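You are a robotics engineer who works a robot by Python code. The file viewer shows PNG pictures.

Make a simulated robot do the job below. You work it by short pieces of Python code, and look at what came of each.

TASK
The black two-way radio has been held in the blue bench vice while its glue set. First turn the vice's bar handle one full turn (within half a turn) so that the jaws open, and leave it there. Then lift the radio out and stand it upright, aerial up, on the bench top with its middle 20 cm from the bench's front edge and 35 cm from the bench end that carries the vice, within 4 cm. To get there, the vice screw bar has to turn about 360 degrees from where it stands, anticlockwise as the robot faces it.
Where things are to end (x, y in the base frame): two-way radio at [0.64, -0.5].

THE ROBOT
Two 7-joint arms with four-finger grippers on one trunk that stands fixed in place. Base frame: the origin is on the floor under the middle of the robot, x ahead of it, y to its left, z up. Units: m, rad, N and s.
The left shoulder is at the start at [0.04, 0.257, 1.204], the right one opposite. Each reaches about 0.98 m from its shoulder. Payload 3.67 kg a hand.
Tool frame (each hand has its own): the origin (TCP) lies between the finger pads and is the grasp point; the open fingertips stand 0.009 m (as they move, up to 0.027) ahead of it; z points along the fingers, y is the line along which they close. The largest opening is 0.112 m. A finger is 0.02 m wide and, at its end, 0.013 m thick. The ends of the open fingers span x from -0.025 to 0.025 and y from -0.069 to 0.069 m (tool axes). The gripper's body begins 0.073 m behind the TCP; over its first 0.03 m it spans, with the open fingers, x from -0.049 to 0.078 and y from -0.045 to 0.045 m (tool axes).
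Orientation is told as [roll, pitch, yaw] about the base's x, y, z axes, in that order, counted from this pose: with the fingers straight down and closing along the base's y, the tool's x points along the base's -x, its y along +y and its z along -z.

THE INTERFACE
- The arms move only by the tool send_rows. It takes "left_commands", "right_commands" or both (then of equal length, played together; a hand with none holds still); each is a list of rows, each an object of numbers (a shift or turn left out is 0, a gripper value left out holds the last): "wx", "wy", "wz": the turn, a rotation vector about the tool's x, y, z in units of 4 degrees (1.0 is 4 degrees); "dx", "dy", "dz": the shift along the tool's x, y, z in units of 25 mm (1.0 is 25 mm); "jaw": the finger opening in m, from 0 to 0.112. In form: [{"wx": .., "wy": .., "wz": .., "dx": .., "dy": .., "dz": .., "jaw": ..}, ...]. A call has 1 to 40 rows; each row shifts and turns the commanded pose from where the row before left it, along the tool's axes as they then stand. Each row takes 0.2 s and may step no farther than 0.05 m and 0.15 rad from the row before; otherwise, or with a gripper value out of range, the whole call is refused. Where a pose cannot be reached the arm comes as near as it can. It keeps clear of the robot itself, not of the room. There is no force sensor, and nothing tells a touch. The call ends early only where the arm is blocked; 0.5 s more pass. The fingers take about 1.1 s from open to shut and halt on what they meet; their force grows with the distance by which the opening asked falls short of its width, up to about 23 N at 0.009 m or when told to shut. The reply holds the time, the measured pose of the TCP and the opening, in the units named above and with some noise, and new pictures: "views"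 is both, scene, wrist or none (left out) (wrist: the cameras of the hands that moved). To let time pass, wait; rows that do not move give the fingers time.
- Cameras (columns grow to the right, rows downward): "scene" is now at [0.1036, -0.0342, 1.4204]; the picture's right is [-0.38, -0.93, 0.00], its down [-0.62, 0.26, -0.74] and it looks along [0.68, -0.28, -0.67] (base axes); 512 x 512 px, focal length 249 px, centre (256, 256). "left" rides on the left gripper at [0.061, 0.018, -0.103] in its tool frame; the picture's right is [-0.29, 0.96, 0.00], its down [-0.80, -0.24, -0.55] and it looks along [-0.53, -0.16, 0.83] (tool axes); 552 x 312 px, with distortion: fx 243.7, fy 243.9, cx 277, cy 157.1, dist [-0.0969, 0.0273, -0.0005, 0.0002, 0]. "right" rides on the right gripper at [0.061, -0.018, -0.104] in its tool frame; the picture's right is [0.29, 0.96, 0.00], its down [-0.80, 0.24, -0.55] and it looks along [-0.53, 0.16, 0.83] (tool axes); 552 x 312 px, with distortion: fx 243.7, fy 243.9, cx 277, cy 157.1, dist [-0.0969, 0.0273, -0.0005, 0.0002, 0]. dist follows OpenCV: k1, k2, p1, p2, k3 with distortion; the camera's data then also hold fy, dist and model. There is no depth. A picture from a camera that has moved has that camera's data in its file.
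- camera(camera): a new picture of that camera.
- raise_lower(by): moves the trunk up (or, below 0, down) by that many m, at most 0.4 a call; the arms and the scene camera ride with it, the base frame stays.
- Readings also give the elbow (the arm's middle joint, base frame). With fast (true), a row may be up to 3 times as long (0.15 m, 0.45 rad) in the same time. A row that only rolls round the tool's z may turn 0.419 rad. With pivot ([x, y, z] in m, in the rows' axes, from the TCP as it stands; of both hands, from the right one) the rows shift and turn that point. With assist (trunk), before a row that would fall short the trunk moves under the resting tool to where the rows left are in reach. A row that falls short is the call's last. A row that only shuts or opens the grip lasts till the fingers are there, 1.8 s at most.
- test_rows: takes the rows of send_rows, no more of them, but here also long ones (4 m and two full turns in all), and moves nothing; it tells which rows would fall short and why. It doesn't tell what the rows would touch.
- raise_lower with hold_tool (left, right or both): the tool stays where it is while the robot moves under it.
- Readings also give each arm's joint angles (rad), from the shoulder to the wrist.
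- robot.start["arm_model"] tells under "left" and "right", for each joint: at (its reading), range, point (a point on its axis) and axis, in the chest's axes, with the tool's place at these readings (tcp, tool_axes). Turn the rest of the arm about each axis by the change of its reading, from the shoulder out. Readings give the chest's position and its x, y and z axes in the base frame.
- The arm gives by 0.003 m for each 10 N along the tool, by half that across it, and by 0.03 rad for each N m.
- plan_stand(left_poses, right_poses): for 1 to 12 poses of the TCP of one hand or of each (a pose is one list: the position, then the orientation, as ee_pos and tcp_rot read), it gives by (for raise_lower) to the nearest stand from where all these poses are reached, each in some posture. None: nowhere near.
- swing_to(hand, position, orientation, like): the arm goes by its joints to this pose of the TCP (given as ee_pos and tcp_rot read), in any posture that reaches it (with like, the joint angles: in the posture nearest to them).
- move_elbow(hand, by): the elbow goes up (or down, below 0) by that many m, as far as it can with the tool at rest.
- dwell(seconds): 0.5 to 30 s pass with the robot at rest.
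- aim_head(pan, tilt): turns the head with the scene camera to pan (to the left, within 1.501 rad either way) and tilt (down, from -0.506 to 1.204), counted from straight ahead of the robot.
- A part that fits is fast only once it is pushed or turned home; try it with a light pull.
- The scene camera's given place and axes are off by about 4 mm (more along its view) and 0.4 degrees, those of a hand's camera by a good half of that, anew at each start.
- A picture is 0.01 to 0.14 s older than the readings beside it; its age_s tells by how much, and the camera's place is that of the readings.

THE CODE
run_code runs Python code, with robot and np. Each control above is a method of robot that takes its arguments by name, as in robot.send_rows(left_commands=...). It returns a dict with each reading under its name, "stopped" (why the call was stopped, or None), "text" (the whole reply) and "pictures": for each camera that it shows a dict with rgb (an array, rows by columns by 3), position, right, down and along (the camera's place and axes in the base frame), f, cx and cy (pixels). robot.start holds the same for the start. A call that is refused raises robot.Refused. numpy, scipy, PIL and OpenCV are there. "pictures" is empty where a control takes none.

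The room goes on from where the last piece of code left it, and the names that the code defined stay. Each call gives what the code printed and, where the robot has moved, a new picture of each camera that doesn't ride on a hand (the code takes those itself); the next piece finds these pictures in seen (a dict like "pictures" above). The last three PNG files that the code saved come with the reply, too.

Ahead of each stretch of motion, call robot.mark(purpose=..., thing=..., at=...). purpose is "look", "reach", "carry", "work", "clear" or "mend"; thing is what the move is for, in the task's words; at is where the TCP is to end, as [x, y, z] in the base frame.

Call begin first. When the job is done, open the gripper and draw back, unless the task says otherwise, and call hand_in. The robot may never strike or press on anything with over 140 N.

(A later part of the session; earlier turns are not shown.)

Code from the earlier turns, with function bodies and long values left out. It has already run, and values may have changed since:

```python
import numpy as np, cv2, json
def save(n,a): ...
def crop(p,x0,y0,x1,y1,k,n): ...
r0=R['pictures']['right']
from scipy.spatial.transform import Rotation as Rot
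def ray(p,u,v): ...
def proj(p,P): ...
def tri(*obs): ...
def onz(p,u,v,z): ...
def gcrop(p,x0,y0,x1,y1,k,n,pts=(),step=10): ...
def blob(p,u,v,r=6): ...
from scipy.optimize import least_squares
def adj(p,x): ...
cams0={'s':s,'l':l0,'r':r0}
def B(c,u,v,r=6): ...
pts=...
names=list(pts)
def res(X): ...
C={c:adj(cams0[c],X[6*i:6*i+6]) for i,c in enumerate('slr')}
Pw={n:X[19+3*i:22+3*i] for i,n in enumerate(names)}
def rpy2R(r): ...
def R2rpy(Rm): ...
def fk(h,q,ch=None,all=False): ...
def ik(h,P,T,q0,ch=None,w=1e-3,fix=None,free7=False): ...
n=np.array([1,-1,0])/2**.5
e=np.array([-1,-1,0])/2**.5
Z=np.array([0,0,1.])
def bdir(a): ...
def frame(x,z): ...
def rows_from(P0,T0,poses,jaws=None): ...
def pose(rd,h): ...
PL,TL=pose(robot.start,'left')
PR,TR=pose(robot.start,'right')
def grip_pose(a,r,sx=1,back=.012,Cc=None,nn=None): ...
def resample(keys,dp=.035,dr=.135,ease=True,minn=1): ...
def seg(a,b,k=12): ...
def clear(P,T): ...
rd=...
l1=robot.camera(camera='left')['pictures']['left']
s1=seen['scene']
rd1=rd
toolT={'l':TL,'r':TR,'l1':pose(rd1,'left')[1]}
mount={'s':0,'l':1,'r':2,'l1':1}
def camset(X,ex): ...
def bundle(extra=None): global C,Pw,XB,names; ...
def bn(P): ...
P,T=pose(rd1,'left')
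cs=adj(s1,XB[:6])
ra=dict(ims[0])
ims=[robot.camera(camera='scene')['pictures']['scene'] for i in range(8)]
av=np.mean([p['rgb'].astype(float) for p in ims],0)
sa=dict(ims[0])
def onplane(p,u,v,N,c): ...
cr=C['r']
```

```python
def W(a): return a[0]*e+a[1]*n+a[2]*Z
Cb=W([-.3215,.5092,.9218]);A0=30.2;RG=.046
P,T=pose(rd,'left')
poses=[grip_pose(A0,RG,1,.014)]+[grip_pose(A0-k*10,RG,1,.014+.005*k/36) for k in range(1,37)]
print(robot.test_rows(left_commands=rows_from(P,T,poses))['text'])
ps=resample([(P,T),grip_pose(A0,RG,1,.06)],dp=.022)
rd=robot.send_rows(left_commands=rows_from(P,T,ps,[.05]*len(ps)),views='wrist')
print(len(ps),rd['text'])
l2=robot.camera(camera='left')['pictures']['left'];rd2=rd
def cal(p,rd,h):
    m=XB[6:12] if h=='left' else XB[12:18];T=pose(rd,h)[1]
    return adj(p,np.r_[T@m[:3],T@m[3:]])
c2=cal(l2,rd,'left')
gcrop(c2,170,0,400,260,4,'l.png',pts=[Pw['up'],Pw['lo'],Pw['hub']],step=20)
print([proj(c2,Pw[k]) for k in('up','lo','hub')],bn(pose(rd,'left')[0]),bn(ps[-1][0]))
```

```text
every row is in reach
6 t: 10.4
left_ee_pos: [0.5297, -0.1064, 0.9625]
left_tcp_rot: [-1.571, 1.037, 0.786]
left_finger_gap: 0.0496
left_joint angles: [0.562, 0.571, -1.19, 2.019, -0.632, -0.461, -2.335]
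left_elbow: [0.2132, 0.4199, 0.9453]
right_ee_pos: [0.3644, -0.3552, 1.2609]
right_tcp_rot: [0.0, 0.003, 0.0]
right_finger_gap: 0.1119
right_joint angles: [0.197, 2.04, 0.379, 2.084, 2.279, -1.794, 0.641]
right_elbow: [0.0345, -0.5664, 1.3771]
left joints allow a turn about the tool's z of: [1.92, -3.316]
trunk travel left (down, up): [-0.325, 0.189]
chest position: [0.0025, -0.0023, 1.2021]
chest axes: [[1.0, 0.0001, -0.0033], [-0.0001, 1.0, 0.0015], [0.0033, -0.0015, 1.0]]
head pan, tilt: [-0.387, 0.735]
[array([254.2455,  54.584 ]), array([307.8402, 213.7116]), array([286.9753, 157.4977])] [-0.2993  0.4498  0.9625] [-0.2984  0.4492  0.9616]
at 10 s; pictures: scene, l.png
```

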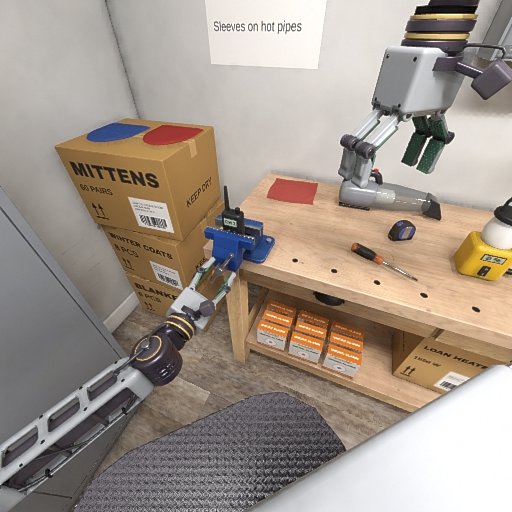

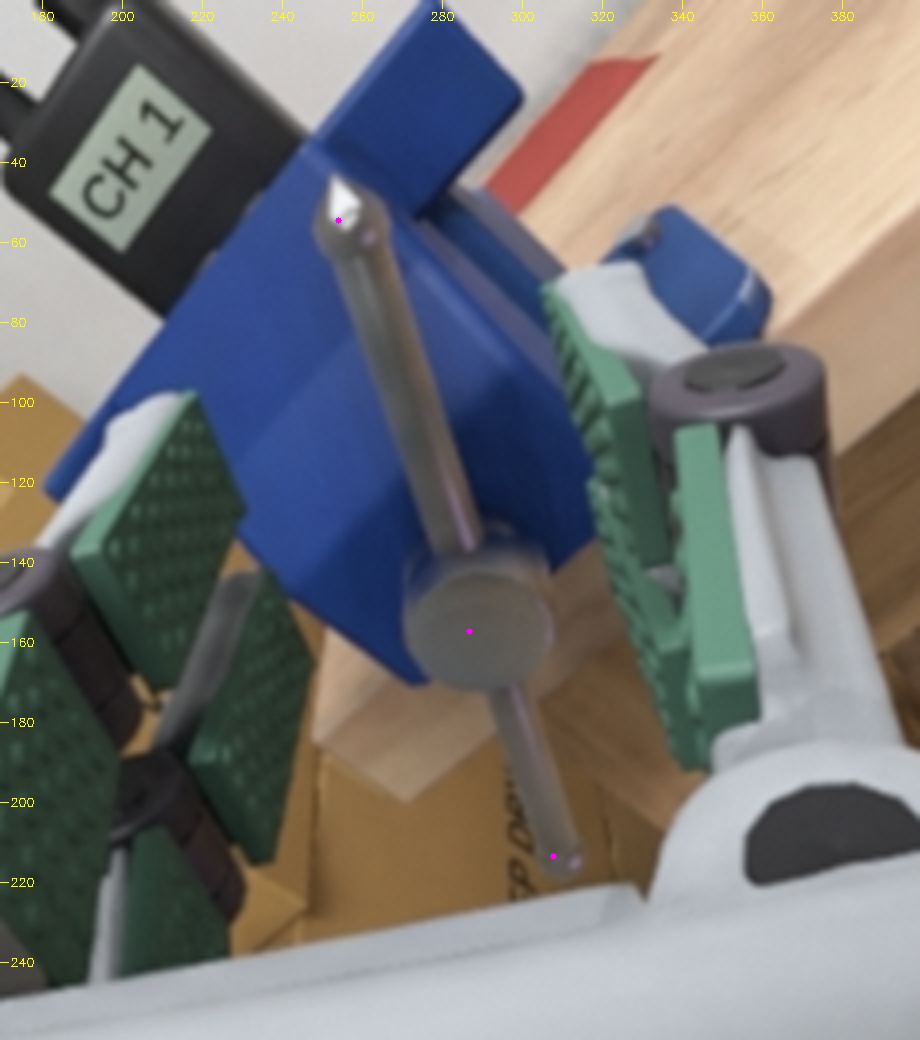

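```python
cams0['l2']=l2;toolT['l2']=pose(rd2,'left')[1];mount['l2']=1
for k,o in {'up':(257,54.6,.6),'lo':(310.3,214,.6),'hub':(289.3,157.7,.6),'corner':(247.7,183.7,.8),'jl':(180.7,121.5,1.2),'d1':(182,47.3,.6),'d2':(204,15.5,.6),'d3':(222.3,32,.6)}.items():
    pts[k][0].append(('l2',)+o)
pts.pop('fk');pts['d2'][0][:]=[o for o in pts['d2'][0] if o[0]!='r']
def tipxy(c,rdx,u,v):
    P,T=pose(rdx,'left');o,d=ray(c,u,v);o=T.T@(o-P);d=T.T@d;return o+d*(.025-o[0])/d[0]
for c in(l2,C['l1'] and cal(l2,rd2,'left')): print(tipxy(c,rd2,217.8,97.8),tipxy(c,rd2,305,71))
for c in(l1,C['l1']): print(tipxy(c,rd1,159.5,127),tipxy(c,rd1,375,62))
def extra(Wp,C):
    a,b=tipxy(C['l2'],rd2,217.8,97.8),tipxy(C['l2'],rd2,305,71)
    c,d=tipxy(C['l1'],rd1,159.5,127),tipxy(C['l1'],rd1,375,62)
    return [(a[1]+b[1])/.001,(c[1]+d[1])/.0015,(a[2]-b[2])/.002,(c[2]-d[2])/.002]
bundle(extra)
for k in('up','lo','hub','fbr','jl','d1','d2','d3','knob','corner'): print(k,bn(Pw[k]))
print('mid',bn((Pw['up']+Pw['lo'])/2));d=bn(Pw['up']-Pw['lo']);print(np.degrees(np.arctan2(d[0],d[2])))
print(tipxy(C['l2'],rd2,217.8,97.8),tipxy(C['l2'],rd2,305,71),tipxy(C['l1'],rd1,159.5,127),tipxy(C['l1'],rd1,375,62))
```

```text
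[ 0.025  -0.0219  0.0169] [0.025  0.0252 0.0178]
[ 0.025  -0.0145  0.0037] [0.025  0.0281 0.0044]
[ 0.025  -0.0539  0.0027] [0.025  0.0532 0.0048]
[ 0.025  -0.0432 -0.0094] [ 0.025   0.0531 -0.0079]
[[ 0.0059 -0.0026 -0.0069  0.0004  0.0076 -0.0088]
 [ 0.0023  0.0013 -0.0033 -0.0038 -0.0023  0.0014]
 [ 0.0026  0.0044 -0.0016 -0.      0.0009 -0.001 ]] 0.8810926374869197 21.00283576697983
plank [0.6416 0.0027 0.    ] [('s', -0.1, 0.4), ('l', -0.1, 0.1), ('r', -0.2, 0.2)]
boxc [ 1.001  -0.0674  0.    ] [('s', -0.1, 0.2), ('l', -0.1, 0.2)]
leg [ 0.7185 -0.2216  0.    ] [('s', -0.4, -0.3), ('l', 1.1, -0.3), ('r', -2.2, -0.9)]
g1 [ 0.6314 -0.3298  0.308 ] [('s', 0.0, -0.0), ('l', 0.0, -0.0)]
g2 [ 0.5188 -0.4444  0.3052] [('s', 0.2, 0.1), ('l', 0.1, -0.2), ('l1', -0.4, -0.1)]
g3 [ 0.4054 -0.5609  0.3017] [('s', 0.0, -0.0), ('l', 0.0, -0.0)]
lb1 [ 1.0034 -0.0429  0.0606] [('s', 0.3, -0.2), ('l', 0.3, -0.1)]
lb2 [ 1.022  -0.0089  0.4072] [('s', 0.2, -0.1), ('l', 0.1, -0.1)]
red [ 0.747  -0.7763  1.0297] [('s', -0.1, -0.2), ('r', -0.0, -0.1)]
kn1 [ 0.75   -0.4465  0.881 ] [('s', 0.1, 0.0), ('r', 0.1, 0.1)]
kn2 [ 0.5579 -0.3786  0.8809] [('s', 0.2, 0.3), ('r', 0.3, 0.2), ('l', -0.2, 0.2)]
h1 [ 0.5757 -0.3633  0.8811] [('s', -0.0, -0.1), ('r', 0.0, -0.0), ('l', -0.1, 0.0), ('l1', 0.1, 0.1)]
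h2 [ 0.4917 -0.4475  0.881 ] [('s', -0.1, 0.1), ('r', 0.0, 0.0), ('l', -0.1, 0.1)]
h3 [ 0.4072 -0.5319  0.8812] [('s', -0.2, -0.0), ('r', -0.0, -0.1)]
bolt [ 0.6752 -0.3195  0.901 ] [('s', 0.2, 0.3), ('r', 0.0, 0.3), ('l1', -0.1, 0.0)]
up [ 0.5554 -0.1582  0.9932] [('s', 0.1, -0.4), ('l', 0.6, -0.1), ('l1', 0.0, -0.1), ('l2', 0.1, -0.1)]
lo [ 0.6084 -0.1037  0.8623] [('s', -0.1, -0.4), ('l', -0.3, -0.2), ('l1', 0.2, 0.2), ('l2', -0.2, -0.0)]
hub [ 0.5711 -0.1221  0.9296] [('s', -0.4, 0.4), ('l', 1.1, 0.3), ('l1', 0.1, -0.5), ('l2', 0.1, 0.0)]
jl [ 0.6666 -0.1177  1.0048] [('s', 0.1, -1.0), ('l', 0.2, -0.1), ('r', 0.3, -0.1), ('l1', 0.6, -0.4), ('l2', 0.0, 0.3)]
corner [ 0.7446 -0.1157  0.8814] [('s', 0.1, 0.3), ('l', -0.1, 0.5), ('l1', 0.2, -0.3), ('l2', 0.1, 0.8)]
knob [ 0.6352 -0.206   1.0701] [('s', 0.1, 0.3), ('r', 0.0, 0.2)]
rtfr [ 0.6157 -0.2053  1.0579] [('s', -0.3, -0.7), ('r', -0.0, -0.5)]
fbr [ 0.5711 -0.1688  0.9131] [('s', 1.0, 0.1), ('l', 0.3, -0.1), ('l1', -0.5, 0.0)]
d1 [ 0.6454 -0.1705  1.0437] [('s', -0.3, -0.1), ('l1', 0.1, -0.3), ('l2', 0.0, 0.2)]
d2 [ 0.6218 -0.1965  1.0438] [('s', 0.4, 0.1), ('l1', 0.1, 0.3), ('l2', -0.1, -0.2)]
d3 [ 0.6201 -0.1952  1.0234] [('s', 0.0, 0.0), ('l1', -0.0, 0.0), ('l2', 0.0, -0.0)]
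up [-0.2808  0.5046  0.9932]
lo [-0.3568  0.5035  0.8623]
hub [-0.3175  0.4902  0.9296]
fbr [-0.2845  0.5231  0.9131]
jl [-0.3881  0.5546  1.0048]
d1 [-0.3358  0.5769  1.0437]
d2 [-0.3007  0.5787  1.0438]
d3 [-0.3004  0.5765  1.0234]
knob [-0.3035  0.5949  1.0701]
corner [-0.4447  0.6083  0.8814]
mid [-0.3188  0.5041  0.9277]
30.13942218884761
[ 0.025  -0.0251  0.0242] [0.025  0.0261 0.0248] [ 0.025  -0.0569  0.008 ] [0.025  0.0577 0.009 ]
at 10 s; pictures: none, as the robot has not moved
```

```python
cams0['s1']=s1;mount['s1']=0
for k,o in {'up':(231.5,254.8,.6),'corner':(202.7,247,.7),'bolt':(268.3,239.3,.5),'lo':(211,281.3,.7),'hub':(219,271.3,.8)}.items(): pts[k][0].append(('s1',)+o)
pts['h1'][0].append(('s1',)+blob(s1,295,261)[1:]+(.3,));pts['h2'][0].append(('s1',)+blob(s1,334,271)[1:]+(.3,));pts['h3'][0].append(('s1',)+blob(s1,376,282)[1:]+(.3,))
def extra2(Wp,C):
    r=[]
    for c,rdx,uv,y,z in(('l2',rd2,(217.8,97.8),-.0248,.0235),('l2',rd2,(305,71),.0248,.0235),('l1',rd1,(159.5,127),-.056,.009),('l1',rd1,(375,62),.056,.009)):
        a=tipxy(C[c],rdx,*uv);r+=[(a[1]-y)/.001,(a[2]-z)/.002]
    P,T=pose(rd1,'left')
    r+=list((proj(C['s1'],P+T@[.022,.0625,.005])-[222.5,318.7])/1.)+list((proj(C['s1'],P+T@[.022,-.0625,.005])-[174.3,285.3])/1.)
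    return r
import io,contextlib
def show():
    print(XB[:18].reshape(3,6),XB[18])
    for k in('up','lo','hub','fbr','jl','d1','d2','d3','knob','corner'): print(k,bn(Pw[k]))
    print('mid',bn((Pw['up']+Pw['lo'])/2),'holes',np.linalg.norm(Pw['h1']-Pw['h3'])/2)
    print(tipxy(C['l2'],rd2,217.8,97.8),tipxy(C['l2'],rd2,305,71),tipxy(C['l1'],rd1,159.5,127),tipxy(C['l1'],rd1,375,62))
with contextlib.redirect_stdout(io.StringIO()): bundle(extra2)
show();print(np.round(extra2(Pw,C),1))
```

```text
[[ 0.006  -0.002  -0.008  -0.0003  0.0068 -0.0091]
 [ 0.0019  0.0012 -0.0022 -0.0034 -0.0031  0.0011]
 [ 0.0024  0.0046 -0.0015  0.0003  0.0006 -0.001 ]] 0.8805735863213567
up [-0.281   0.5046  0.9927]
lo [-0.3568  0.5037  0.8622]
hub [-0.3176  0.4907  0.9293]
fbr [-0.2847  0.5233  0.9129]
jl [-0.3883  0.5549  1.0043]
d1 [-0.3361  0.5774  1.043 ]
d2 [-0.3011  0.5792  1.0431]
d3 [-0.3008  0.5769  1.0228]
knob [-0.3039  0.5951  1.0697]
corner [-0.4449  0.6088  0.8809]
mid [-0.3189  0.5042  0.9275] holes 0.11933343239587804
[ 0.025  -0.0244  0.0229] [0.025  0.026  0.0236] [ 0.025  -0.0559  0.0077] [0.025  0.0572 0.0088]
[ 0.4 -0.3  1.2  0.1  0.1 -0.7  1.2 -0.1 -0.1  0.6 -0.2  0.3]
at 10 s; pictures: none, as the robot has not moved
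```

```python
Cb=W([-.3187,.5047,.9275]);A0=30.15
P,T=pose(rd,'left')
G=grip_pose(A0,RG,1,.014)
mid=grip_pose(A0,RG,1,.038)
ps=resample([(P,T),mid,G],dp=.016)
rows=rows_from(P,T,ps,[.04]*len(ps))+[dict(jaw=0.)]
robot.mark(purpose='reach',thing="vice's bar handle",at=[float(x) for x in G[0]])
rd=robot.send_rows(left_commands=rows,views='none')
print(rd['text']);print(bn(pose(rd,'left')[0]),bn(G[0]),Rot.from_matrix(G[1].T@pose(rd,'left')[1]).as_rotvec())
l3=robot.camera(camera='left')['pictures']['left'];rd3=rd
c3=cal(l3,rd,'left')
gcrop(c3,170,0,400,260,4,'l.png',pts=[Pw['up'],Pw['lo'],Pw['hub']],step=20)
```

```text
t: 12.2
left_ee_pos: [0.5548, -0.1373, 0.9671]
left_tcp_rot: [-1.574, 1.042, 0.786]
left_finger_gap: 0.0098
left_joint angles: [0.634, 0.475, -1.211, 1.915, -0.593, -0.463, -2.347]
left_elbow: [0.2406, 0.3897, 0.9476]
right_ee_pos: [0.3644, -0.3548, 1.261]
right_tcp_rot: [0.0, 0.003, 0.0]
right_finger_gap: 0.1119
right_joint angles: [0.199, 2.04, 0.379, 2.084, 2.279, -1.794, 0.642]
right_elbow: [0.0345, -0.5664, 1.3771]
left joints allow a turn about the tool's z of: [1.92, -2.967]
trunk travel left (down, up): [-0.325, 0.189]
chest position: [0.0027, -0.002, 1.2021]
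chest axes: [[1.0, 0.0001, -0.0034], [-0.0001, 1.0, 0.0012], [0.0034, -0.0012, 1.0]]
head pan, tilt: [-0.387, 0.735]
[-0.2952  0.4894  0.9671] [-0.2956  0.4907  0.9673] [ 0.0037 -0.0003  0.0026]
at 12 s; pictures: scene, l.png
```

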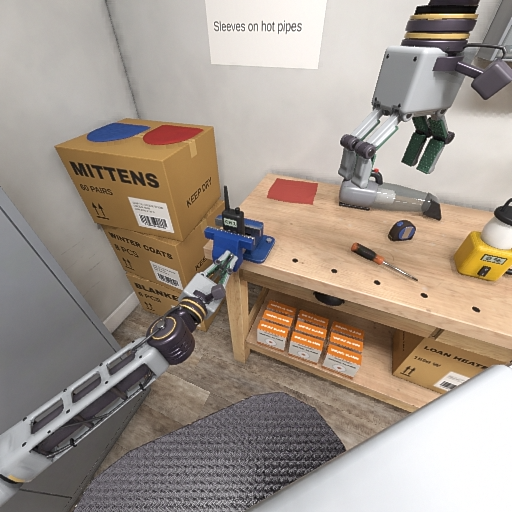

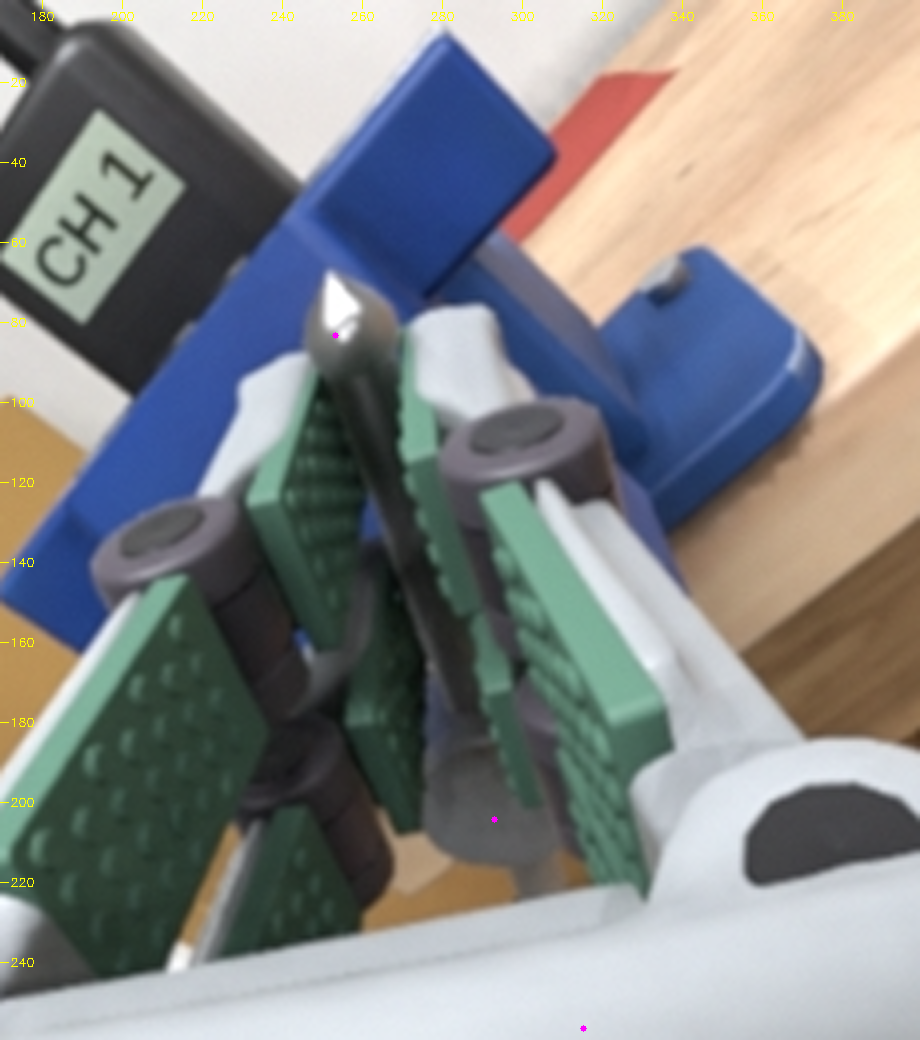

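```python
PITCH=.005
def turn_pose(th): return grip_pose(A0-th,RG,1,.014+PITCH*th/360)
def report(rd,th):
    P,T=pose(rd,'left');Pc,Tc=turn_pose(th)
    print('err tool xyz mm',Tc.T@(P-Pc)*1000,'rot deg',np.degrees(Rot.from_matrix(Tc.T@T).as_rotvec()),'gap',rd['left_finger_gap'],rd['left_joint angles'],rd['left_elbow'],rd['stopped'])
ths=[3,8,15]+list(np.linspace(23.3,90,9))
rows=rows_from(*G,[turn_pose(t) for t in ths],[0.]*len(ths))
robot.mark(purpose='work',thing="vice's bar handle",at=[float(x) for x in turn_pose(360)[0]])
rd=robot.send_rows(left_commands=rows,views='none');report(rd,90);print(rd['t'])
l4=robot.camera(camera='left')['pictures']['left'];rd4=rd
gcrop(l4,170,0,400,260,4,'l.png',step=20)
gcrop(robot.camera(camera='scene')['pictures']['scene'],170,180,290,320,7,'a.png')
```

```text
err tool xyz mm [ 1.63   -2.4551 -1.4756] rot deg [-0.2337  0.3055  0.2752] gap 0.0098 [0.356, 0.379, -0.834, 1.831, 0.016, -0.222, -1.602] [0.1787, 0.3648, 0.8972] None
15.0
at 15 s; pictures: scene, l.png, a.png
```

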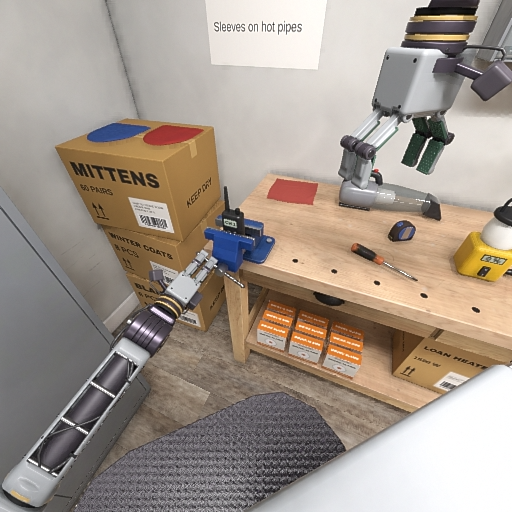

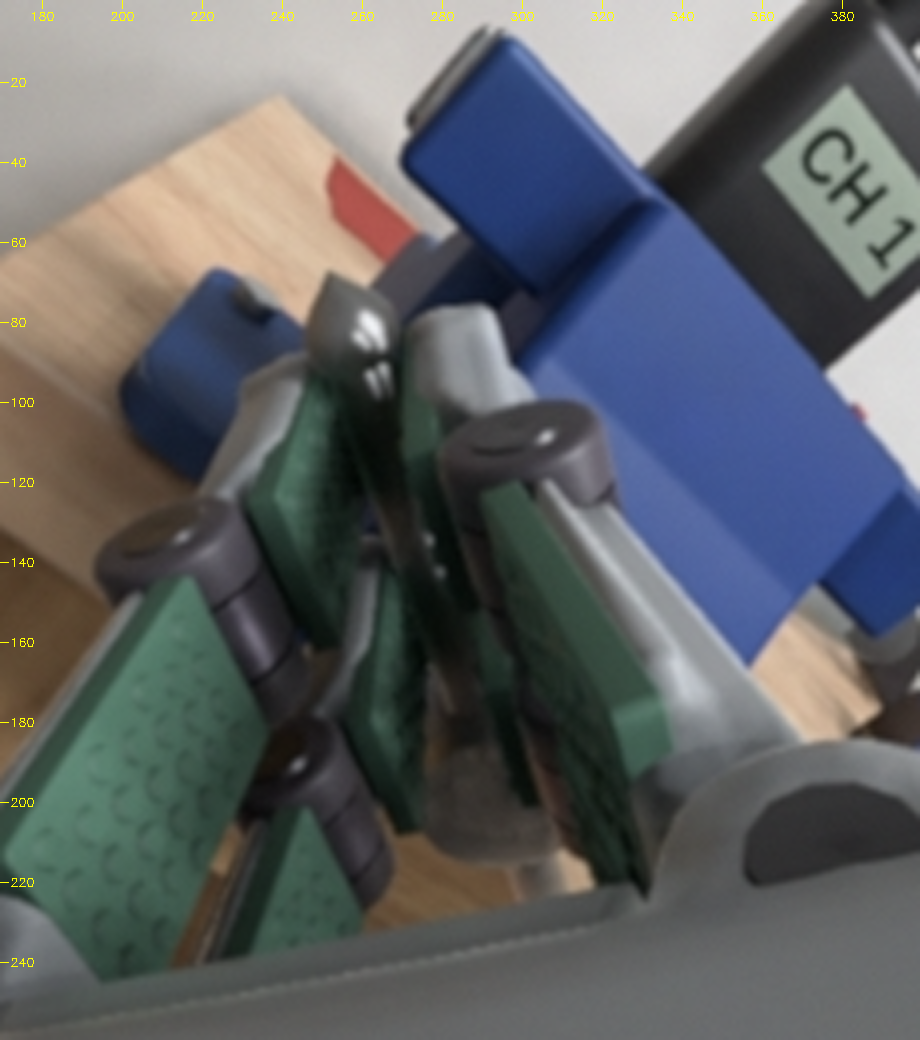

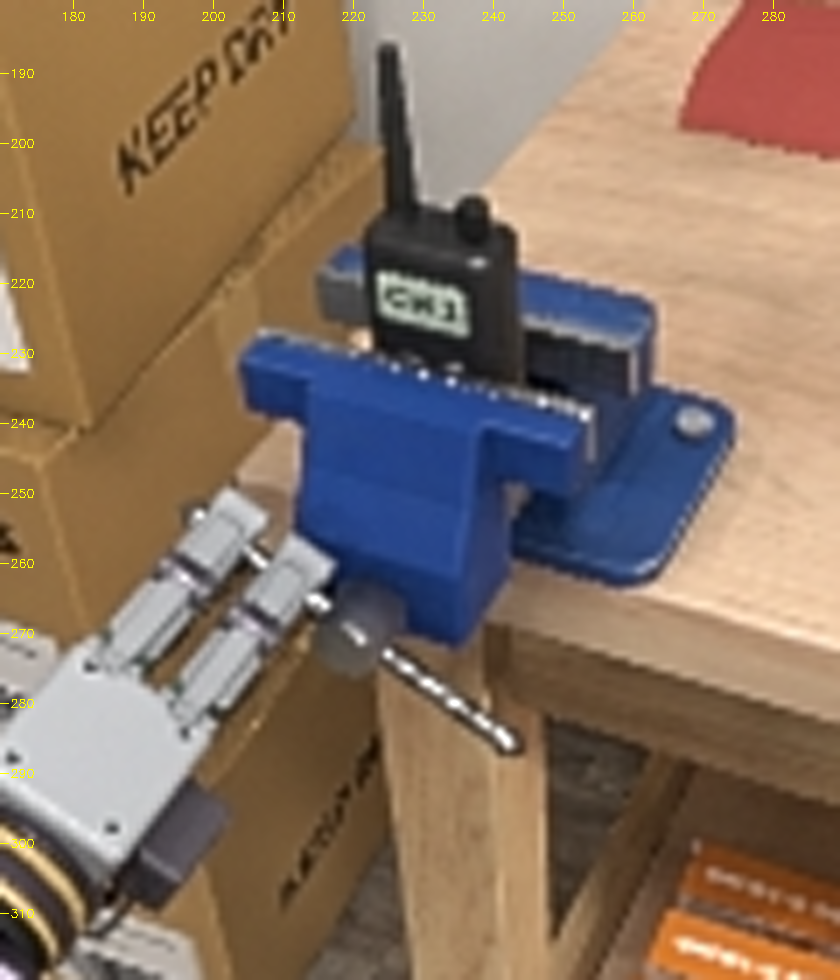

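```python
Pa,Ta=pose(rd3,'left');Pb,Tb=pose(rd4,'left')
Em=np.array([e,Z])
h=np.linalg.solve(Em@(Ta-Tb)[:,:2],Em@(Pb-Pa-(Ta-Tb)[:,2]*.014))
h=np.r_[h,.014];print(h,bn(Pa+Ta@h),bn(Pb+Tb@h),bn(Cb))
Gc=turn_pose(90)
ths=list(np.linspace(90,360,34)[1:])
print(robot.test_rows(left_commands=rows_from(*Gc,[turn_pose(t) for t in ths]))['text'])
q=np.array(rd['left_joint angles'])
for t in ths:
    q,er=ik('left',*turn_pose(t),q)
    if int(round((t-90)/8.18))%4==1: print(round(t),np.round(q,2),fk('left',q,all=True)[2][3])
```

```text
[-0.0483  0.0004  0.014 ] [-0.3193  0.5034  0.9252] [-0.3193  0.5022  0.9252] [-0.3187  0.5047  0.9275]
every row is in reach
98 [ 0.35  0.36 -0.83  1.8   0.09 -0.21 -1.54] [0.1768 0.36   0.8959]
131 [ 0.29  0.32 -0.77  1.75  0.35 -0.16 -1.3 ] [0.1582 0.3446 0.8837]
164 [ 0.22  0.25 -0.73  1.72  0.6  -0.14 -1.07] [0.1375 0.3246 0.8721]
196 [ 0.13  0.16 -0.67  1.71  0.82 -0.17 -0.85] [0.1087 0.2942 0.8603]
229 [-0.01  0.   -0.56  1.73  0.96 -0.27 -0.61] [0.0652 0.2403 0.8528]
262 [-0.15 -0.22 -0.44  1.78  0.94 -0.44 -0.27] [0.019  0.1656 0.8641]
295 [-0.23 -0.4  -0.37  1.84  0.86 -0.58  0.2 ] [-0.0052  0.1088  0.8872]
327 [-0.22 -0.4  -0.39  1.89  0.77 -0.61  0.88] [0.0002 0.1084 0.8867]
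360 [-0.18 -0.4  -0.36  1.91  0.73 -0.65  1.52] [0.0133 0.109  0.885 ]
at 15 s; pictures: scene
```

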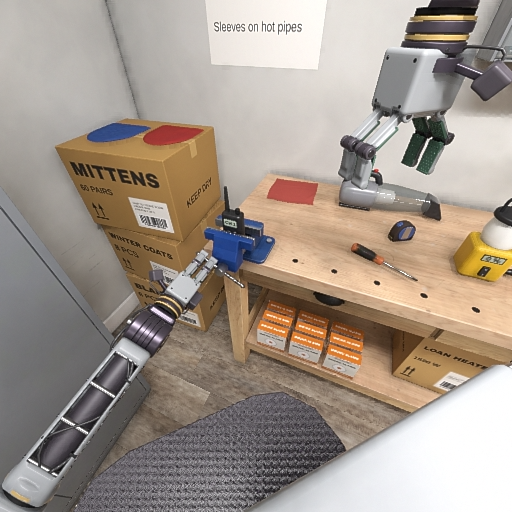

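```python
old=turn_pose
Cn=W([-.3195,.5037,.925]);RN=.0485
def turn_pose(th):
    u=np.clip((th-90)/25,0,1)
    a=grip_pose(A0-th,RG,1,.014+PITCH*th/360);b=grip_pose(A0-th,RN,1,.014+PITCH*th/360,Cc=Cn)
    return a[0]*(1-u)+b[0]*u,a[1]
w=np.ones(34);w[0]=w[-1]=.5
ths=list(90+270*np.cumsum(w)/w.sum())
rows=rows_from(*Gc,[turn_pose(t) for t in ths],[0.]*len(ths))
print(robot.test_rows(left_commands=rows)['text'])
rd=robot.send_rows(left_commands=rows,views='none');report(rd,360);print(rd['text'])
l5=robot.camera(camera='left')['pictures']['left'];rd5=rd
gcrop(l5,170,0,400,260,4,'l.png',step=20)
s5=robot.camera(camera='scene')['pictures']['scene']
gcrop(s5,170,180,290,320,7,'a.png')
```

```text
every row is in reach
err tool xyz mm [-0.1477 -0.5756 -1.8875] rot deg [ 0.4346 -0.0449  0.4917] gap 0.0098 [0.037, 0.03, -0.611, 1.93, 0.454, -0.394, 2.229] [0.0783, 0.2494, 0.8533] None
t: 24.6
left_ee_pos: [0.5505, -0.1323, 0.9671]
left_tcp_rot: [-1.577, 1.036, 0.787]
left_finger_gap: 0.0098
left_joint angles: [0.037, 0.03, -0.611, 1.93, 0.454, -0.394, 2.229]
left_elbow: [0.0783, 0.2494, 0.8533]
right_ee_pos: [0.3644, -0.3549, 1.261]
right_tcp_rot: [0.0, 0.003, 0.0]
right_finger_gap: 0.1119
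right_joint angles: [0.197, 2.04, 0.379, 2.084, 2.279, -1.792, 0.641]
right_elbow: [0.0349, -0.5653, 1.3757]
left joints allow a turn about the tool's z of: [6.283, 0.0]
trunk travel left (down, up): [-0.325, 0.189]
chest position: [0.0048, -0.0015, 1.2032]
chest axes: [[1.0, 0.0, -0.0031], [0.0, 1.0, 0.0014], [0.0031, -0.0014, 1.0]]
head pan, tilt: [-0.387, 0.735]
at 25 s; pictures: scene, l.png, a.png
```

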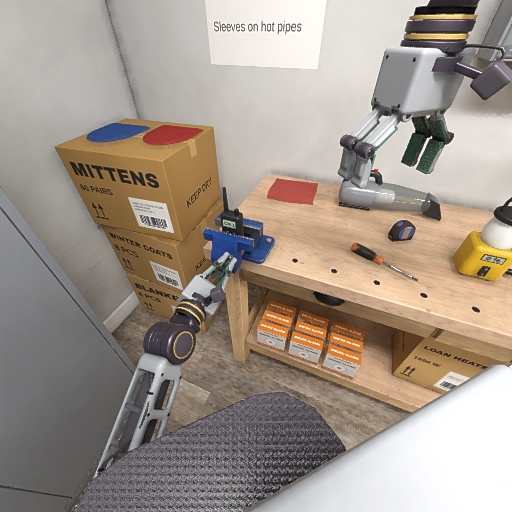

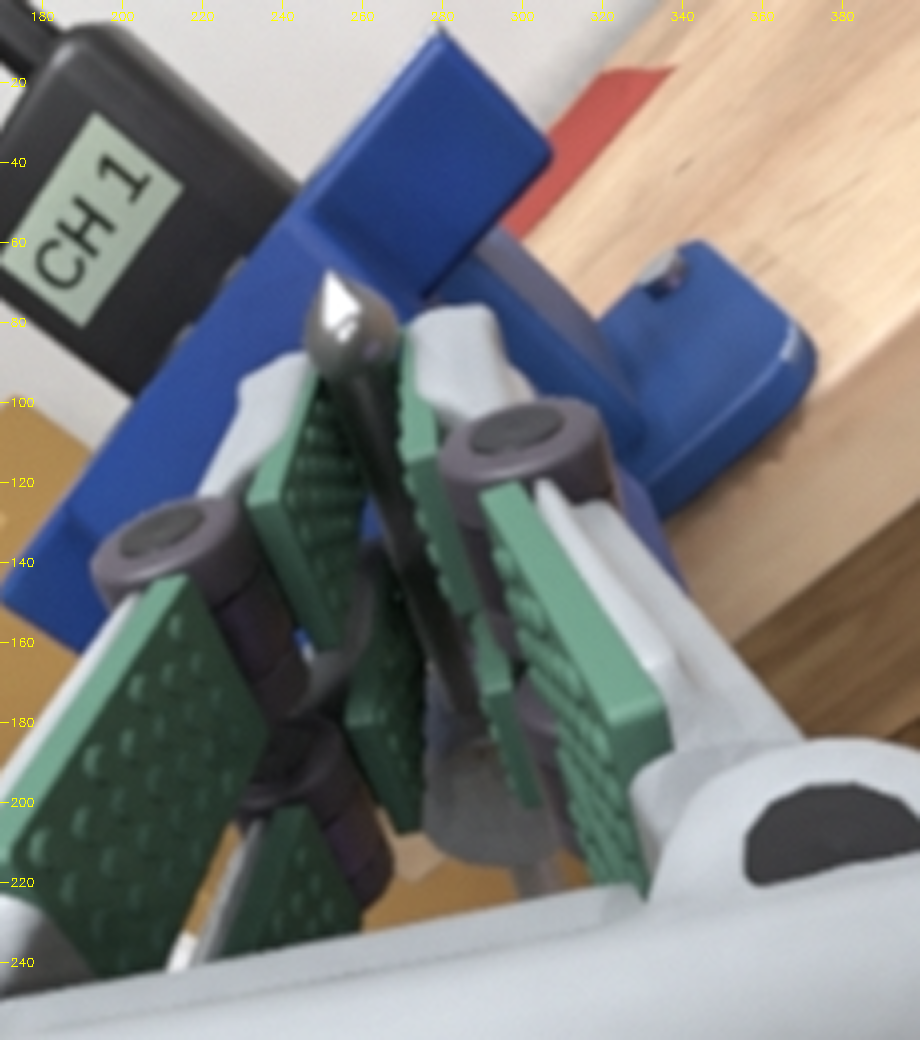

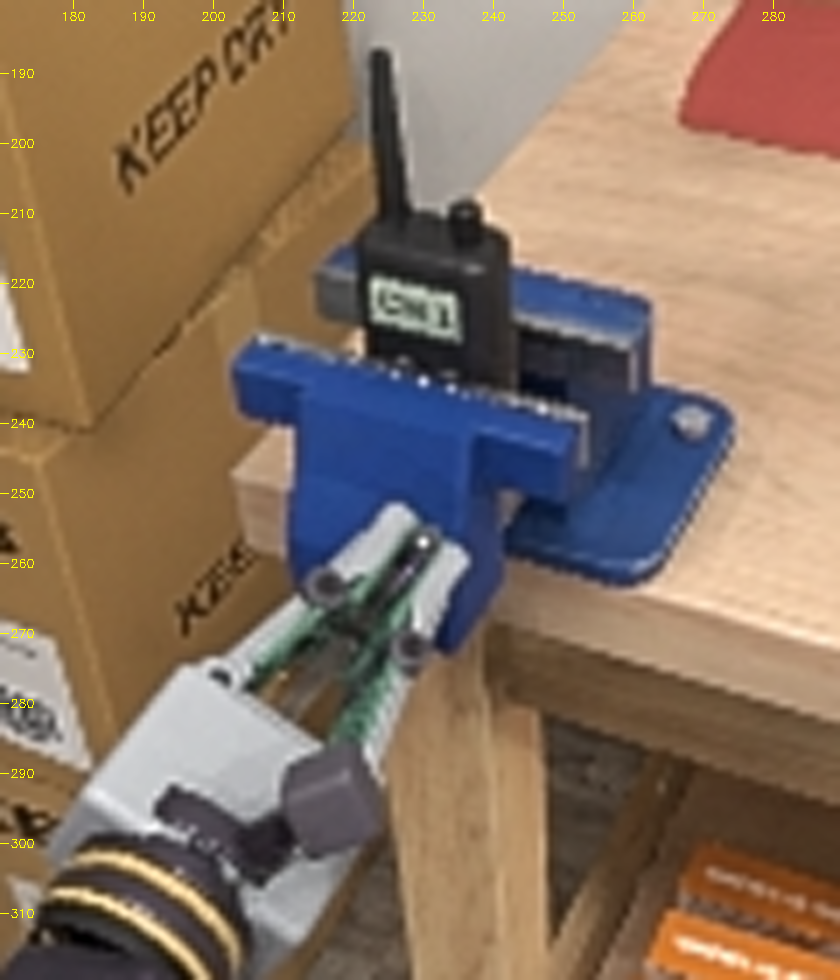

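```python
cs5=adj(s5,XB[:6])
for nm,uv,z in(('screwdriver butt',(352,246),.895),('screwdriver front',(383,262),.895),('tip',(417,280),.885),('tape',(390,240),.88),('tape r',(414,236),.88),('vac',(340,206),.88),('vac2',(440,220),.88),('cloth',(313,204),.88),('lamp',(456,270),.88)):
    print(nm,bn(onz(cs5,*uv,z)))
TG=np.array([.64,-.5,0]);print('target',bn(TG))
PR,TR=pose(rd,'right')
def rframe(pitch,yaw=0,cam=-1):
    hdir=Rot.from_euler('z',yaw,degrees=True).apply(-e)
    zt=hdir*np.cos(np.radians(pitch))-Z*np.sin(np.radians(pitch));return frame(cam*Z,zt)
for cam in(-1,1):
  for pitch in(25,35):
    Tg=rframe(pitch,0,cam);Pg=W([-.3135,.5885,1.046])
    pl=TG+.005*e+[0,0,.985]
    poses=[(Pg-.11*Tg[:,2],Tg),(Pg,Tg),(Pg+[0,0,.09],Tg),(pl+[0,0,.09],Tg),(pl,Tg),(pl-.1*Tg[:,2],Tg)]
    print(cam,pitch,robot.test_rows(right_commands=rows_from(PR,TR,poses))['text'])
    q=np.array(rd['right_joint angles']);last=(PR,TR)
    for p_ in poses:
        for P,T in resample([last,p_],dp=.05,dr=.3,ease=False): q,er=ik('right',P,T,q)
        last=p_;J=fk('right',q,all=True)[2];print('   ',np.round(q,2),round(er,4),'elb',J[3],'wr',J[5])
```

```text
screwdriver butt [0.0044 0.7828 0.895 ]
screwdriver front [0.0987 0.742  0.895 ]
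tip [0.1931 0.7128 0.885 ]
tape [0.1217 0.8843 0.88  ]
tape r [0.1984 0.9396 0.88  ]
vac [-0.0678  1.0412  0.88  ]
vac2 [0.2939 1.0839 0.88  ]
cloth [-0.1719  1.0147  0.88  ]
lamp [0.3055 0.8069 0.88  ]
target [-0.099   0.8061  0.    ]
-1 25 every row is in reach
    [ 0.09  1.12  0.05  2.16  1.56 -0.83 -0.32] 0.0 elb [ 0.085  -0.5725  1.0546] wr [ 0.4254 -0.4068  1.1861]
    [ 0.42  0.86 -0.33  1.98  1.28 -0.86 -0.26] 0.0 elb [ 0.1654 -0.5147  0.9998] wr [ 0.4959 -0.3363  1.1396]
    [ 0.61  0.86 -0.32  1.99  1.31 -1.01 -0.15] 0.0 elb [ 0.2002 -0.5155  1.0269] wr [ 0.4959 -0.3363  1.2296]
    [ 0.32  0.99  0.16  1.48  1.82 -1.25 -0.93] 0.0 elb [ 0.1285 -0.5525  1.0346] wr [ 0.4946 -0.6454  1.1686]
    [ 0.22  0.9   0.16  1.42  1.81 -1.2  -1.08] 0.0 elb [ 0.1169 -0.5351  1.0025] wr [ 0.4946 -0.6454  1.0787]
    [ 0.04  0.97  0.43  1.46  1.89 -1.34 -1.09] 0.0 elb [ 0.0762 -0.5533  1.0175] wr [ 0.4305 -0.7095  1.1209]
-1 35 every row is in reach
    [-0.44  1.8   0.44  2.11  2.   -0.51 -0.32] 0.0 elb [ 0.1061 -0.595   1.277 ] wr [ 0.4458 -0.3864  1.2361]
    [-0.83  2.14  0.61  1.95  2.11 -0.21 -0.32] 0.0 elb [ 0.2096 -0.5413  1.324 ] wr [ 0.5096 -0.3227  1.173 ]
    [-0.68  2.12  0.66  1.94  2.17 -0.39 -0.28] 0.0 elb [ 0.1862 -0.5448  1.3448] wr [ 0.5096 -0.3227  1.263 ]
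    [-0.84  1.72  0.74  1.47  2.52 -0.89 -1.13] 0.0 elb [ 0.1101 -0.6005  1.2356] wr [ 0.5083 -0.6318  1.2021]
    [-1.04  1.76  0.73  1.44  2.71 -0.77 -1.37] 0.0 elb [ 0.1259 -0.5976  1.2271] wr [ 0.5083 -0.6318  1.1121]
    [-0.9   1.52  0.85  1.48  2.42 -1.01 -1.2 ] 0.0 elb [ 0.0586 -0.6083  1.1921] wr [ 0.4504 -0.6897  1.1694]
1 25 right hand would fall short: row 5 (row 5: joint 1, 5 at its end (1 is at the shoulder); short by 0.023 m and 0.0 rad; another posture of the arm reaches the last pose; with assist the robot looks for a place from which the rows are in reach)
    [-0.17  1.9  -0.01  2.16  2.79 -0.21  2.02] 0.0 elb [ 0.091  -0.5883  1.3118] wr [ 0.4254 -0.4068  1.1861]
    [-0.91  2.06  0.64  1.98  2.86 -0.06  1.98] 0.0 elb [ 0.1999 -0.5571  1.2954] wr [ 0.4959 -0.3363  1.1397]
    [-0.6   2.14  0.48  1.99  2.86 -0.15  2.17] 0.0 elb [ 0.1771 -0.5436  1.356 ] wr [ 0.4959 -0.3363  1.2296]
    [-0.64  1.72  0.44  1.48  2.86 -0.81  1.73] 0.0 elb [ 0.1027 -0.6015  1.2403] wr [ 0.4946 -0.6454  1.1687]
    [-1.15  1.69  0.84  1.47  2.86 -0.73  1.61] 0.014 elb [ 0.1075 -0.6024  1.2108] wr [ 0.4882 -0.6386  1.091 ]
    [-1.1   1.5   0.94  1.46  2.71 -0.95  1.68] 0.0 elb [ 0.0484 -0.6085  1.1874] wr [ 0.4305 -0.7095  1.1209]
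1 35 every row is in reach
    [-0.21  2.16  0.06  2.11  2.83 -0.29  2.19] 0.0 elb [ 0.1126 -0.5472  1.3901] wr [ 0.4458 -0.3863  1.2362]
    [-0.7   2.28  0.42  1.95  2.86 -0.13  2.18] 0.0 elb [ 0.2161 -0.5151  1.3666] wr [ 0.5095 -0.3226  1.1731]
    [-0.49  2.33  0.37  1.94  2.86 -0.26  2.32] 0.0 elb [ 0.1838 -0.5026  1.4117] wr [ 0.5095 -0.3226  1.2631]
    [-0.5   1.86  0.25  1.47  2.79 -0.82  1.85] 0.0 elb [ 0.1178 -0.5911  1.2833] wr [ 0.5082 -0.6317  1.2021]
    [-0.84  1.82  0.45  1.44  2.86 -0.74  1.68] 0.0 elb [ 0.1337 -0.5933  1.2496] wr [ 0.5082 -0.6317  1.1121]
    [-0.63  1.5   0.6   1.48  2.38 -1.02  1.96] 0.0 elb [ 0.0582 -0.608   1.1845] wr [ 0.4503 -0.6896  1.1694]
at 25 s; pictures: scene
```

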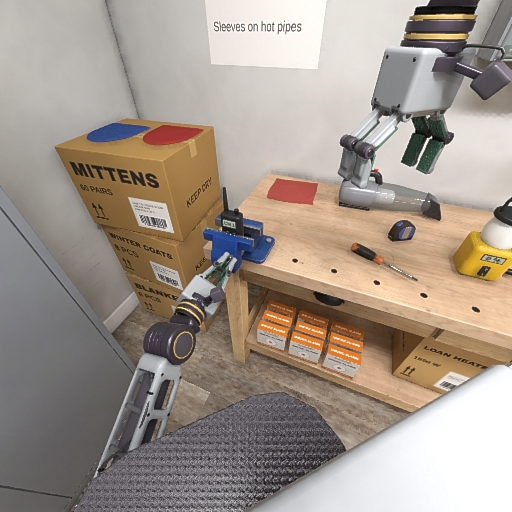

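```python
P,T=turn_pose(360)
Pe=P-.14*n
ps=resample([(P,T),(Pe,T)],dp=.035)
rows=[dict(jaw=.04)]+rows_from(P,T,ps,[.04,.06]+[.112]*(len(ps)-2))
t=robot.test_rows(left_commands=rows);print(t['text'])
assert 'every row' in t['text']
robot.mark(purpose='clear',thing="vice's bar handle",at=[float(x) for x in Pe])
rd=robot.send_rows(left_commands=rows,views='none');print(rd['text']);rd6=rd
l6=robot.camera(camera='left')['pictures']['left']
gcrop(l6,120,0,420,220,3,'l.png',step=20)
PR,TR=pose(rd,'right')
Tg=rframe(30);Pg=W([-.3135,.5885,1.047]);Ppre=Pg-.10*Tg[:,2]
ps=resample([(PR,TR),(Ppre,Tg)],dp=.035,dr=.14)
print(len(ps),min(p[0][2] for p in ps))
rows=rows_from(PR,TR,ps,list(np.linspace(.112,.075,len(ps))))
t=robot.test_rows(right_commands=rows);print(t['text'])
assert 'every row' in t['text']
robot.mark(purpose='reach',thing='two-way radio',at=[float(x) for x in Pg])
rd=robot.send_rows(right_commands=rows,views='none');print(rd['text']);rd7=rd
r1=robot.camera(camera='right')['pictures']['right']
gcrop(r1,0,0,552,312,2,'r.png',step=40)
```

```text
every row is in reach
t: 26.5
left_ee_pos: [0.4501, -0.0342, 0.9635]
left_tcp_rot: [-1.567, 1.045, 0.787]
left_finger_gap: 0.1119
left_joint angles: [-0.26, 0.337, -0.534, 2.292, 0.552, -0.346, 2.239]
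left_elbow: [-0.0201, 0.3566, 0.8683]
right_ee_pos: [0.3643, -0.3551, 1.261]
right_tcp_rot: [0.0, 0.003, 0.0]
right_finger_gap: 0.1119
right_joint angles: [0.194, 2.04, 0.379, 2.082, 2.278, -1.791, 0.639]
right_elbow: [0.0382, -0.5632, 1.3766]
left joints allow a turn about the tool's z of: [6.283, -1.396]
trunk travel left (down, up): [-0.325, 0.189]
chest position: [0.0026, -0.0015, 1.203]
chest axes: [[1.0, -0.0001, -0.0021], [0.0001, 1.0, 0.0012], [0.0021, -0.0012, 1.0]]
head pan, tilt: [-0.387, 0.735]
11 1.097
every row is in reach
t: 30.0
left_ee_pos: [0.4499, -0.0325, 0.9646]
left_tcp_rot: [-1.57, 1.044, 0.785]
left_finger_gap: 0.1119
left_joint angles: [-0.262, 0.339, -0.534, 2.293, 0.548, -0.342, 2.241]
left_elbow: [-0.0199, 0.3587, 0.8714]
right_ee_pos: [0.5725, -0.2538, 1.1001]
right_tcp_rot: [-0.001, -1.045, 0.786]
right_finger_gap: 0.075
right_joint angles: [-0.382, 1.772, 0.335, 2.152, 2.018, -0.4, -0.37]
right_elbow: [0.0987, -0.5965, 1.2692]
right joints allow a turn about the tool's z of: [4.014, -2.618]
trunk travel left (down, up): [-0.325, 0.189]
chest position: [0.0031, -0.0017, 1.2033]
chest axes: [[1.0, 0.0, -0.0026], [0.0, 1.0, 0.0013], [0.0026, -0.0013, 1.0]]
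head pan, tilt: [-0.387, 0.735]
at 30 s; pictures: scene, l.png, r.png
```

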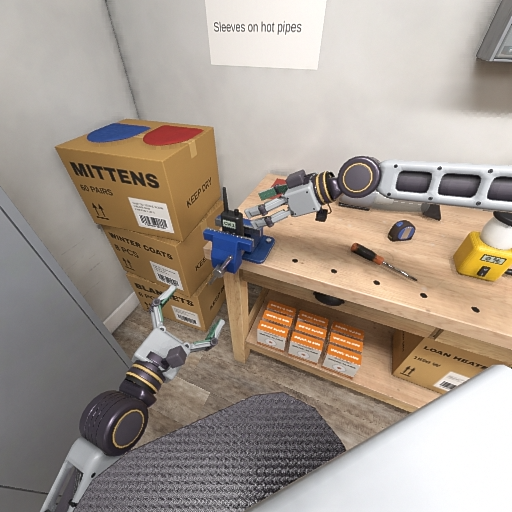

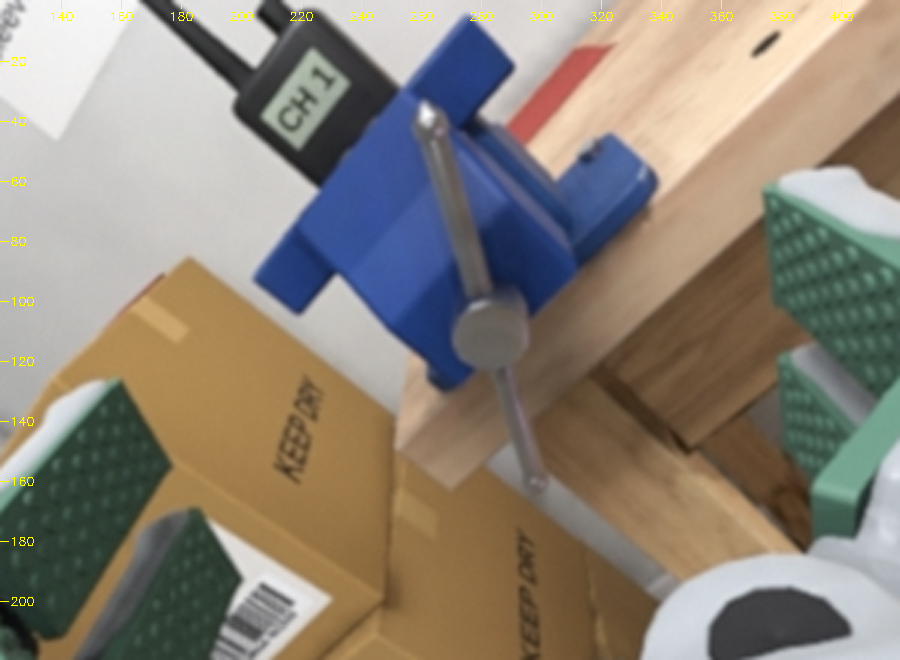

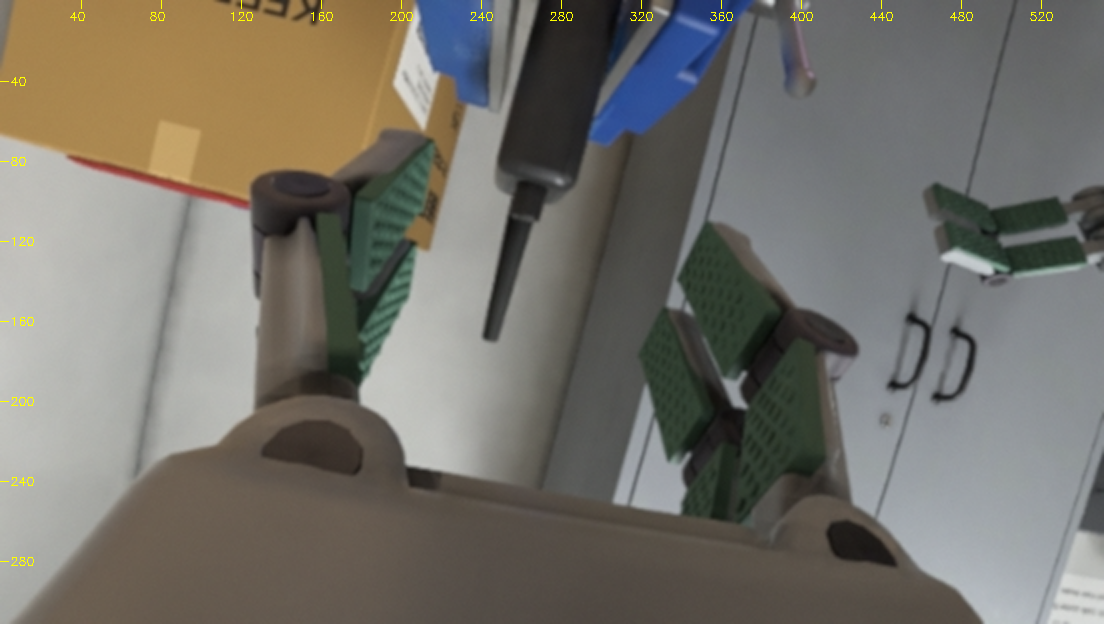

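```python
gcrop(r1,195,0,375,180,6,'r.png')
def tipR(c,rdx,u,v):
    P,T=pose(rdx,'right');o,d=ray(c,u,v);o=T.T@(o-P);d=T.T@d;return o+d*(.025-o[0])/d[0]
for c in(r1,cal(r1,rd7,'right')): print(tipR(c,rd7,216.5,70),tipR(c,rd7,353.5,111.5))
for c in(r0,C['r']): print(tipR(c,robot.start,171.5,66),tipR(c,robot.start,391,130))
for c in(r1,cal(r1,rd7,'right')):
    print('knob',bn(onplane(c,263,108,e,-.304)),'aerial',bn(onplane(c,244.7,169.5,e,-.3335)))
    print('sides',bn(onplane(c,251.5,65,e,-.293)),bn(onplane(c,293,68,e,-.293)),'top',bn(onplane(c,266,90,e,-.291)))
    print('ball',bn(onplane(c,399.5,40.5,e,-.281)))
```

```text
[ 0.025  -0.0388  0.016 ] [0.025  0.0322 0.0141]
[ 0.025  -0.0356  0.0227] [0.025  0.0405 0.021 ]
[ 0.025  -0.0551  0.0017] [0.025  0.0492 0.0012]
[ 0.025  -0.0529  0.0078] [0.025  0.0592 0.0077]
knob [-0.304   0.5929  1.0713] aerial [-0.3335  0.5938  1.1266]
sides [-0.293   0.6099  1.044 ] [-0.293   0.5789  1.037 ] top [-0.291   0.5948  1.0595]
ball [-0.281   0.5044  0.9938]
knob [-0.304   0.5882  1.0695] aerial [-0.3335  0.589   1.1254]
sides [-0.293   0.6054  1.0418] [-0.293   0.574   1.0347] top [-0.291   0.5901  1.0575]
ball [-0.281   0.4984  0.9907]
at 30 s; pictures: r.png
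```

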